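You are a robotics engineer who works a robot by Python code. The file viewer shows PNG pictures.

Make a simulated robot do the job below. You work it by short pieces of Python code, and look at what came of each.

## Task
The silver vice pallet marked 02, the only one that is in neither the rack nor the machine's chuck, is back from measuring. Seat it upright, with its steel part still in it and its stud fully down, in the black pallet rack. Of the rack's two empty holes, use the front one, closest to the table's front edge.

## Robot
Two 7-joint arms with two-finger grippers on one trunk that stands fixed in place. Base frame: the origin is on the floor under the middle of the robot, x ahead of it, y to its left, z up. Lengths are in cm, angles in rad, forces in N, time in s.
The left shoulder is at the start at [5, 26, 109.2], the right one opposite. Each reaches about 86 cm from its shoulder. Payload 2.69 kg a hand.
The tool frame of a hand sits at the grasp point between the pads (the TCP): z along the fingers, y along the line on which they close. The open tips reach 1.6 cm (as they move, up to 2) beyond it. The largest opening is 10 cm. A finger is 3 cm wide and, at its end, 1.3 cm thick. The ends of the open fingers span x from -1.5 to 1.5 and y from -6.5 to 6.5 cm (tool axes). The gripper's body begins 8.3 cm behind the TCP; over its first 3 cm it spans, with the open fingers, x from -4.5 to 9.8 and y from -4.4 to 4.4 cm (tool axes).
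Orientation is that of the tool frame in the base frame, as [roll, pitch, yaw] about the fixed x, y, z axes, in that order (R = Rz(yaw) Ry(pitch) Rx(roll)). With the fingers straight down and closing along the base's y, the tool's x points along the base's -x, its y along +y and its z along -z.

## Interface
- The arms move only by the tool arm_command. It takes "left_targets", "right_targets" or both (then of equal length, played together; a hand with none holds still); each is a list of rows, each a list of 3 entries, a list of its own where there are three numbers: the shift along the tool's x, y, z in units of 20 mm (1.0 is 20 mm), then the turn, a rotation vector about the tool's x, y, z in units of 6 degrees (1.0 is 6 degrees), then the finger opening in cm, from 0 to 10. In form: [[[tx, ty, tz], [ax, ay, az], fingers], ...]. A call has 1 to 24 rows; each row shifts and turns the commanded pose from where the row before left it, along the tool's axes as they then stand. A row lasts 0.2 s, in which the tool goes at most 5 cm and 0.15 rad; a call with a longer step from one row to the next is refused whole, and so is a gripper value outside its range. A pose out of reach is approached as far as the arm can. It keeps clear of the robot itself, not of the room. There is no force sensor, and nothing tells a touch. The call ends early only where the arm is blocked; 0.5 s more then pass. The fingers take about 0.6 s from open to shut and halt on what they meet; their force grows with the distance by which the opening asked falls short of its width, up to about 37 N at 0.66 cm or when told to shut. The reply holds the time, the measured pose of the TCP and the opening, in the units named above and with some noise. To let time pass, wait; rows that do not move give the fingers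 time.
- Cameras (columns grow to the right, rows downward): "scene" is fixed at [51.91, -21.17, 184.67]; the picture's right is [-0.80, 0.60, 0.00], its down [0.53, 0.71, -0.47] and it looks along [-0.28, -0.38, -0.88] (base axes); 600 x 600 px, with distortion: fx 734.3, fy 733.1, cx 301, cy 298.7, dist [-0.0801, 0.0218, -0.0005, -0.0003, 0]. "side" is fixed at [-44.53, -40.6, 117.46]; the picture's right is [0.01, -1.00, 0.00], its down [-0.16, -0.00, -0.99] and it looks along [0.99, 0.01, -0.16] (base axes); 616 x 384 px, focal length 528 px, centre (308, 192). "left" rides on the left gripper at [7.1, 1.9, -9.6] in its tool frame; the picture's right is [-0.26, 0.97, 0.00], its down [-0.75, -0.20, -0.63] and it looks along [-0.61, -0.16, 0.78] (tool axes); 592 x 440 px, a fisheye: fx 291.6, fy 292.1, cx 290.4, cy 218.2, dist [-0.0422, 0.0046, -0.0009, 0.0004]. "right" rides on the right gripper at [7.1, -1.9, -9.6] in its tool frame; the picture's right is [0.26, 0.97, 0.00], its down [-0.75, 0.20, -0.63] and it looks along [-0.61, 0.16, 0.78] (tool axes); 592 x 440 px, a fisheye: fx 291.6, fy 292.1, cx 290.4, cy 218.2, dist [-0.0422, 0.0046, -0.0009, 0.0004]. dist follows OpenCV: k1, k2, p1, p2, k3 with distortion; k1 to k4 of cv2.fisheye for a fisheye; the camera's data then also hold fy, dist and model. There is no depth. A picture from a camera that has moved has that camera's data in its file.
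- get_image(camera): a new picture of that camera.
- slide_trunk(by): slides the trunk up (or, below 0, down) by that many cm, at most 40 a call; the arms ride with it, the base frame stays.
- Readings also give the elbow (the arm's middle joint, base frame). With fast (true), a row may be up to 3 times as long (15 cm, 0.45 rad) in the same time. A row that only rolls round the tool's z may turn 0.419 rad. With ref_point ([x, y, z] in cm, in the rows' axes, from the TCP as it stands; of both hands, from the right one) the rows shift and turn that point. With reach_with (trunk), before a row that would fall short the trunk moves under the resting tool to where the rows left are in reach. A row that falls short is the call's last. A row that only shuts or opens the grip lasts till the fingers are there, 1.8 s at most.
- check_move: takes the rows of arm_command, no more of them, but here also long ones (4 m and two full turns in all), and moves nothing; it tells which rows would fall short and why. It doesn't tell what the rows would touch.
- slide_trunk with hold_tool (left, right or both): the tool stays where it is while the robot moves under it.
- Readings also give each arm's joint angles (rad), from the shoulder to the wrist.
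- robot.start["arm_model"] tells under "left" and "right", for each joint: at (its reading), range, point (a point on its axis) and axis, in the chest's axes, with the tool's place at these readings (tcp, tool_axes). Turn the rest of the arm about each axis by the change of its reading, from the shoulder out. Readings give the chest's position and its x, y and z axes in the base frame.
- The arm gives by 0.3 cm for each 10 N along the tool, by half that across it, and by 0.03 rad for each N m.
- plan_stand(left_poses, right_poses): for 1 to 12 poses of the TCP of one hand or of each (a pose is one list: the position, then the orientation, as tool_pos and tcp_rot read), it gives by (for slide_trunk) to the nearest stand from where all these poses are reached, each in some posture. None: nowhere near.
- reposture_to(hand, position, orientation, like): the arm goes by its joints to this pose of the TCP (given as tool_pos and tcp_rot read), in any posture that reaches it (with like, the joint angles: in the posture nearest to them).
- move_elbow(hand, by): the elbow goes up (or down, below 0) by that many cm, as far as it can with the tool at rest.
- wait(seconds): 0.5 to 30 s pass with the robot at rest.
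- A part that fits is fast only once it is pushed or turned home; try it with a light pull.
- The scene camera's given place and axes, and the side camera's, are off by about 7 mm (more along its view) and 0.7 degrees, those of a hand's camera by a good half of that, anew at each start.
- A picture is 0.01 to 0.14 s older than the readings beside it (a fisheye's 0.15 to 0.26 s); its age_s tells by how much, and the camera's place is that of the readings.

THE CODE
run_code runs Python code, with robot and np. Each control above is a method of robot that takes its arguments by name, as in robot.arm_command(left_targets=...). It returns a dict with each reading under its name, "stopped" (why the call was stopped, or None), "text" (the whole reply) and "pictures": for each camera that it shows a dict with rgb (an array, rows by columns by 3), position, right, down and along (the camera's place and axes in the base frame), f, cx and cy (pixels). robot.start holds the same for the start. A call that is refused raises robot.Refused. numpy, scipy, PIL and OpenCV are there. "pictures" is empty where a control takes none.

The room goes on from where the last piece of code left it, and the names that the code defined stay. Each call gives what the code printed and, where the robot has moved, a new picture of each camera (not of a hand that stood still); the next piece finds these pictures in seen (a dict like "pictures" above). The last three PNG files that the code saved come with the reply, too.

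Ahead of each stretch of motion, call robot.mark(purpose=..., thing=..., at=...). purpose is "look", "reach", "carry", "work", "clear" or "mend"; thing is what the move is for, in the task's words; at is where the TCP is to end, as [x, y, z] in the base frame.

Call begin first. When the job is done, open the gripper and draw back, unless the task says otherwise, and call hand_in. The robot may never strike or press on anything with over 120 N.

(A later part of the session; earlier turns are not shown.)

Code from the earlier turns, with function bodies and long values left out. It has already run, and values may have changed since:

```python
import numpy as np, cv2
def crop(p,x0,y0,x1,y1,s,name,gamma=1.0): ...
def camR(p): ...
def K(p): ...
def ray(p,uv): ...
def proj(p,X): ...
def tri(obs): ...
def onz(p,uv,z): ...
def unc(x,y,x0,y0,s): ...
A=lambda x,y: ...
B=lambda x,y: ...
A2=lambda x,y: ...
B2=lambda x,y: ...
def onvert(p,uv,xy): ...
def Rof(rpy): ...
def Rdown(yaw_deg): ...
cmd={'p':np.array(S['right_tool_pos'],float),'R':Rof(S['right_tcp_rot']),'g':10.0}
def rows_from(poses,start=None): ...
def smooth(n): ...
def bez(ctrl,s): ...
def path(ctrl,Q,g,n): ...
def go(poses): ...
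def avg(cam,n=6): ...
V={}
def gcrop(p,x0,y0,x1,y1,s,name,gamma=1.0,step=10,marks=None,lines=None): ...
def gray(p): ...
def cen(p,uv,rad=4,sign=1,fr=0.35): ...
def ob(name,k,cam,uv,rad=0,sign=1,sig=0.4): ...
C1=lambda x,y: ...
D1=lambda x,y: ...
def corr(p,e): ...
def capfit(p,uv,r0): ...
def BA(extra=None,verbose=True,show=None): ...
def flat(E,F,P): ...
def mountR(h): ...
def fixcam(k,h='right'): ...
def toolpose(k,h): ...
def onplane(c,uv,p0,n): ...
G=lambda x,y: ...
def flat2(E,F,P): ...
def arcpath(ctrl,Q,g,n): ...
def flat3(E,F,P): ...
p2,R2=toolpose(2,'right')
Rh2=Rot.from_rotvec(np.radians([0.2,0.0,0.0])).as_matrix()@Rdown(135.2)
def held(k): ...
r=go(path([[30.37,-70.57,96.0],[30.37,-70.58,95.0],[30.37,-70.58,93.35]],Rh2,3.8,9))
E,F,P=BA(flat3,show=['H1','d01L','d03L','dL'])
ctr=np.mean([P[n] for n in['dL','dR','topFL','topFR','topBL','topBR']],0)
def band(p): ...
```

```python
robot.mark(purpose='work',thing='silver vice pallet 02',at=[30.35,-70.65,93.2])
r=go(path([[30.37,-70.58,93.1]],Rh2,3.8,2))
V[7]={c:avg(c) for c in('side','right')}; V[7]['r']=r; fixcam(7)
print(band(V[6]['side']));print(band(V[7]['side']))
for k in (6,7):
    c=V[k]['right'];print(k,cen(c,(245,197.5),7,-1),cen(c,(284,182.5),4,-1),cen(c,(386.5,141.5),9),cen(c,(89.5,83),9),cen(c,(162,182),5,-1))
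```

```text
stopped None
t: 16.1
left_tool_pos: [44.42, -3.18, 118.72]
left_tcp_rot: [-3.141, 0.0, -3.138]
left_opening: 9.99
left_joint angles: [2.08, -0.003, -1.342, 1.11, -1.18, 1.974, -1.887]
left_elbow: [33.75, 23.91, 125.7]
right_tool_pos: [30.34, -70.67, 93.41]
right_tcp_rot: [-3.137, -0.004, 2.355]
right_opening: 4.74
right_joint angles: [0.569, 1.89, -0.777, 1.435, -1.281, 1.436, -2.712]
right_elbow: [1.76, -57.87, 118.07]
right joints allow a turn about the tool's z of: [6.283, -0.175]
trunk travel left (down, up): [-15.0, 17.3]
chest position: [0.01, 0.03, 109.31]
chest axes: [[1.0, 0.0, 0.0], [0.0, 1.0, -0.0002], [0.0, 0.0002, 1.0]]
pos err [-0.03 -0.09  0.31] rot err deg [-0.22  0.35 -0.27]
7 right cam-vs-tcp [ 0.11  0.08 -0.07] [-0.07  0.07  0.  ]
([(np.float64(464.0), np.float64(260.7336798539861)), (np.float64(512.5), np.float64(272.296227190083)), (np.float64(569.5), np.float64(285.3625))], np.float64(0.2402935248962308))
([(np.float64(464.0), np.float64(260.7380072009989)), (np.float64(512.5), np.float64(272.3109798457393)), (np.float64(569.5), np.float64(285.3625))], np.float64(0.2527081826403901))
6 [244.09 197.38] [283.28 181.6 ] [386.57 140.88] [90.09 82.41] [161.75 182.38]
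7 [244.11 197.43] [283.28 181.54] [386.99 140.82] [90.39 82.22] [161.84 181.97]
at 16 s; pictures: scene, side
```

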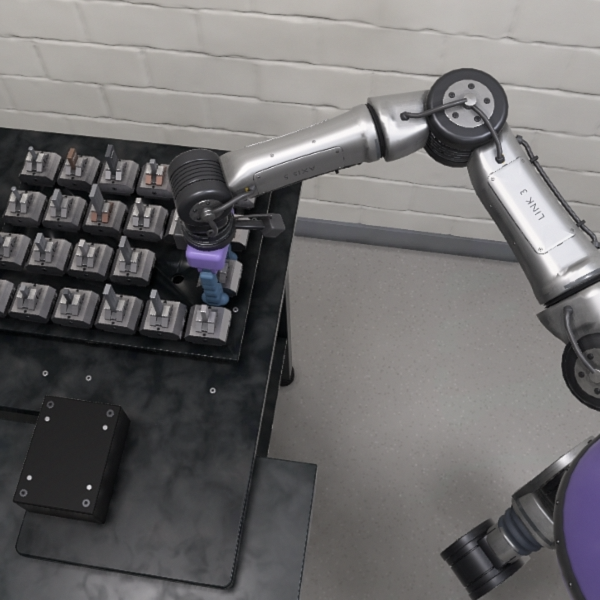

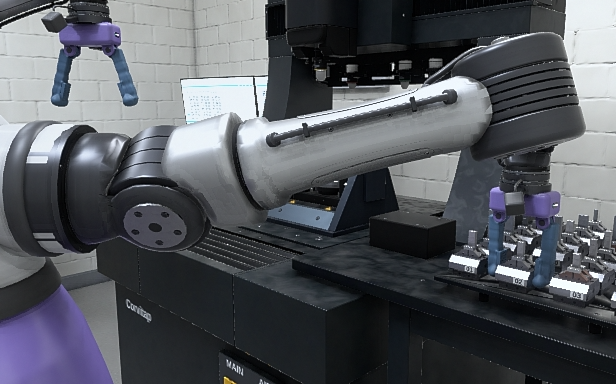

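```python
end=[29.5,-63.0,111.0]
robot.mark(purpose='clear',thing='silver vice pallet 02',at=end)
p0=np.array([30.37,-70.58,93.35])
rel=[(p0,Rh2,4.7),(p0,Rh2,5.8),(p0,Rh2,5.8)]
save=dict(cmd);cmd['p']=p0
up=arcpath([[30.37,-70.58,103],[30.37,-70.58,107],[30.37,-70.58,109.5],end],Rh2,5.8,12)
cmd.update(save)
g=[5.8 if q[2]<104 else None for q,_,_ in up];j=g.index(None)
up=[(q,Q,5.8 if i<j else min(9.0,5.8+1.1*(i-j+1))) for i,(q,Q,_) in enumerate(up)]
for q,_,g_ in up: print(q,g_)
chk=robot.check_move(right_targets=rows_from(rel+up))['text'];print(chk)
if 'every row' in chk:
    r=go(rel+up)
    V[8]={c:avg(c) for c in('scene','side','right')}; V[8]['r']=r; fixcam(8)
    print(band(V[8]['side']))
    gcrop(V[8]['side'],440,215,616,320,6,'a.png',0.7,step=0)
    gcrop(V[8]['right'],120,60,440,260,3,'b.png',0.7,step=0)
    gcrop(V[8]['scene'],130,190,290,370,5,'c.png',0.7,step=0)
```

```text
[ 30.37 -70.58  93.72] 5.8
[ 30.37 -70.58  94.82] 5.8
[ 30.37 -70.58  96.57] 5.8
[ 30.37 -70.57  98.85] 5.8
[ 30.37 -70.54 101.5 ] 5.8
[ 30.35 -70.38 104.35] 6.9
[ 30.27 -69.75 107.11] 8.0
[ 30.09 -68.1  109.14] 9.0
[ 29.85 -66.09 110.17] 9.0
[ 29.66 -64.43 110.68] 9.0
[ 29.54 -63.36 110.93] 9.0
[ 29.5 -63.  111. ] 9.0
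every row is in reach
stopped None
t: 19.7
left_tool_pos: [44.42, -3.2, 118.72]
left_tcp_rot: [-3.141, 0.0, -3.14]
left_opening: 9.99
left_joint angles: [2.086, -0.007, -1.34, 1.1, -1.178, 1.979, -1.89]
left_elbow: [33.45, 23.96, 125.66]
right_tool_pos: [29.56, -62.92, 111.14]
right_tcp_rot: [3.138, -0.003, 2.356]
right_opening: 9.04
right_joint angles: [0.49, 2.082, -0.328, 1.531, -1.119, 1.787, -2.555]
right_elbow: [-0.82, -55.0, 123.52]
right joints allow a turn about the tool's z of: [5.934, -0.524]
trunk travel left (down, up): [-15.0, 17.3]
chest position: [0.05, -0.06, 109.15]
chest axes: [[1.0, 0.0, 0.0], [0.0, 1.0, 0.0], [0.0, 0.0, 1.0]]
pos err [0.06 0.08 0.14] rot err deg [ 0.07 -0.02 -0.21]
8 right cam-vs-tcp [-0.15  0.12 -0.19] [-0.07 -0.02 -0.08]
([(np.float64(464.0), np.float64(260.72639351576606)), (np.float64(512.5), np.float64(272.3535931140316)), (np.float64(569.5), np.float64(285.34987275902733))], np.float64(0.30740108359088936))
at 20 s; pictures: scene, right, side, a.png, b.png, c.png
```

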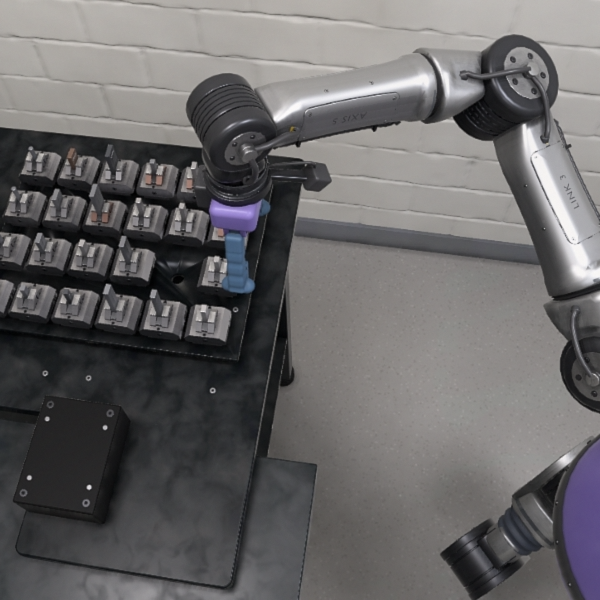

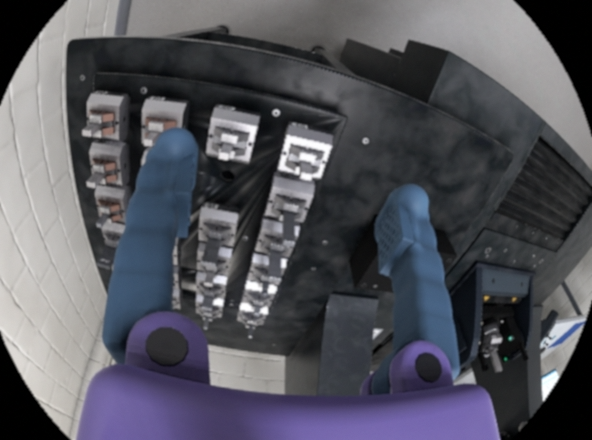

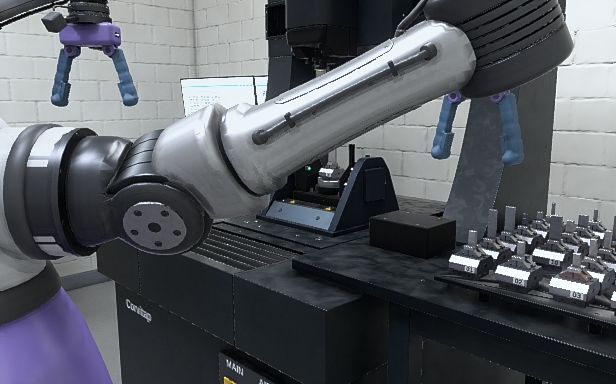

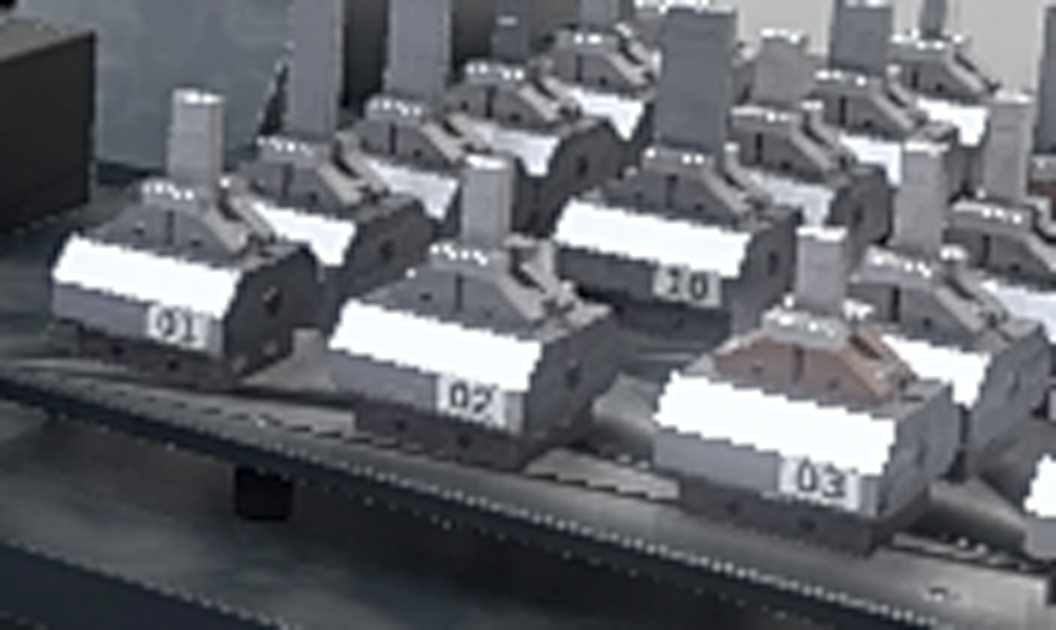

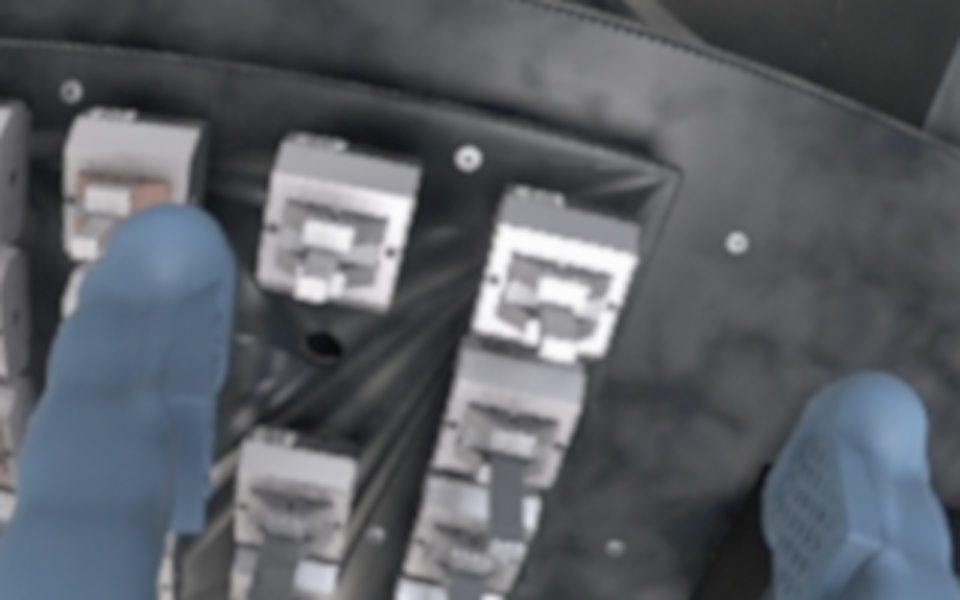

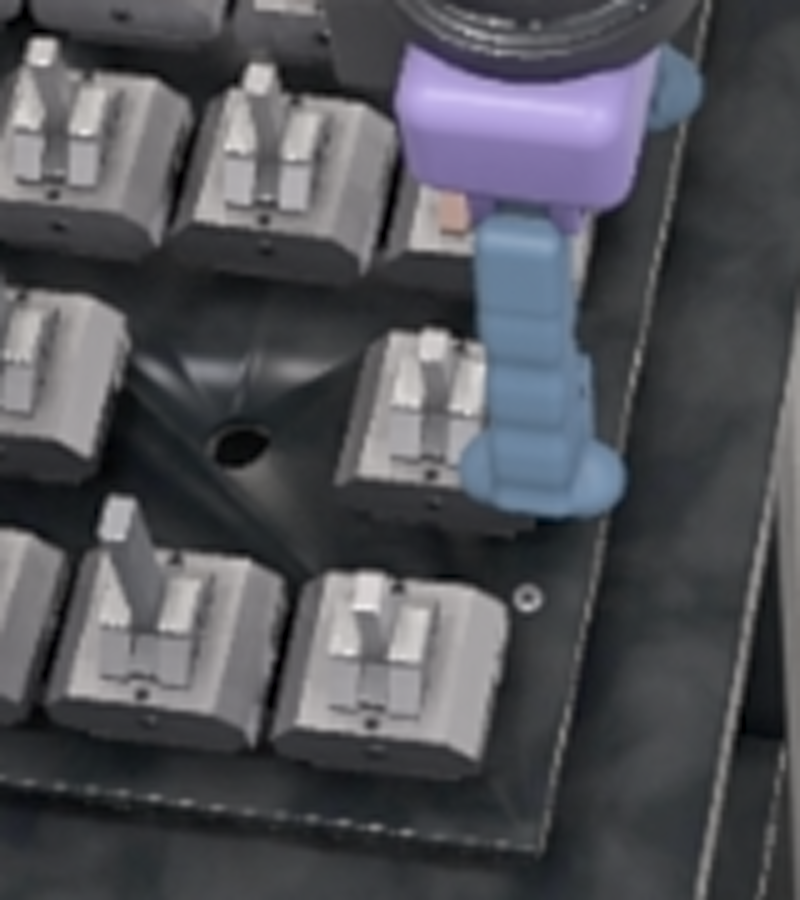

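Request:
hand_in()

```text
Handed in.
```

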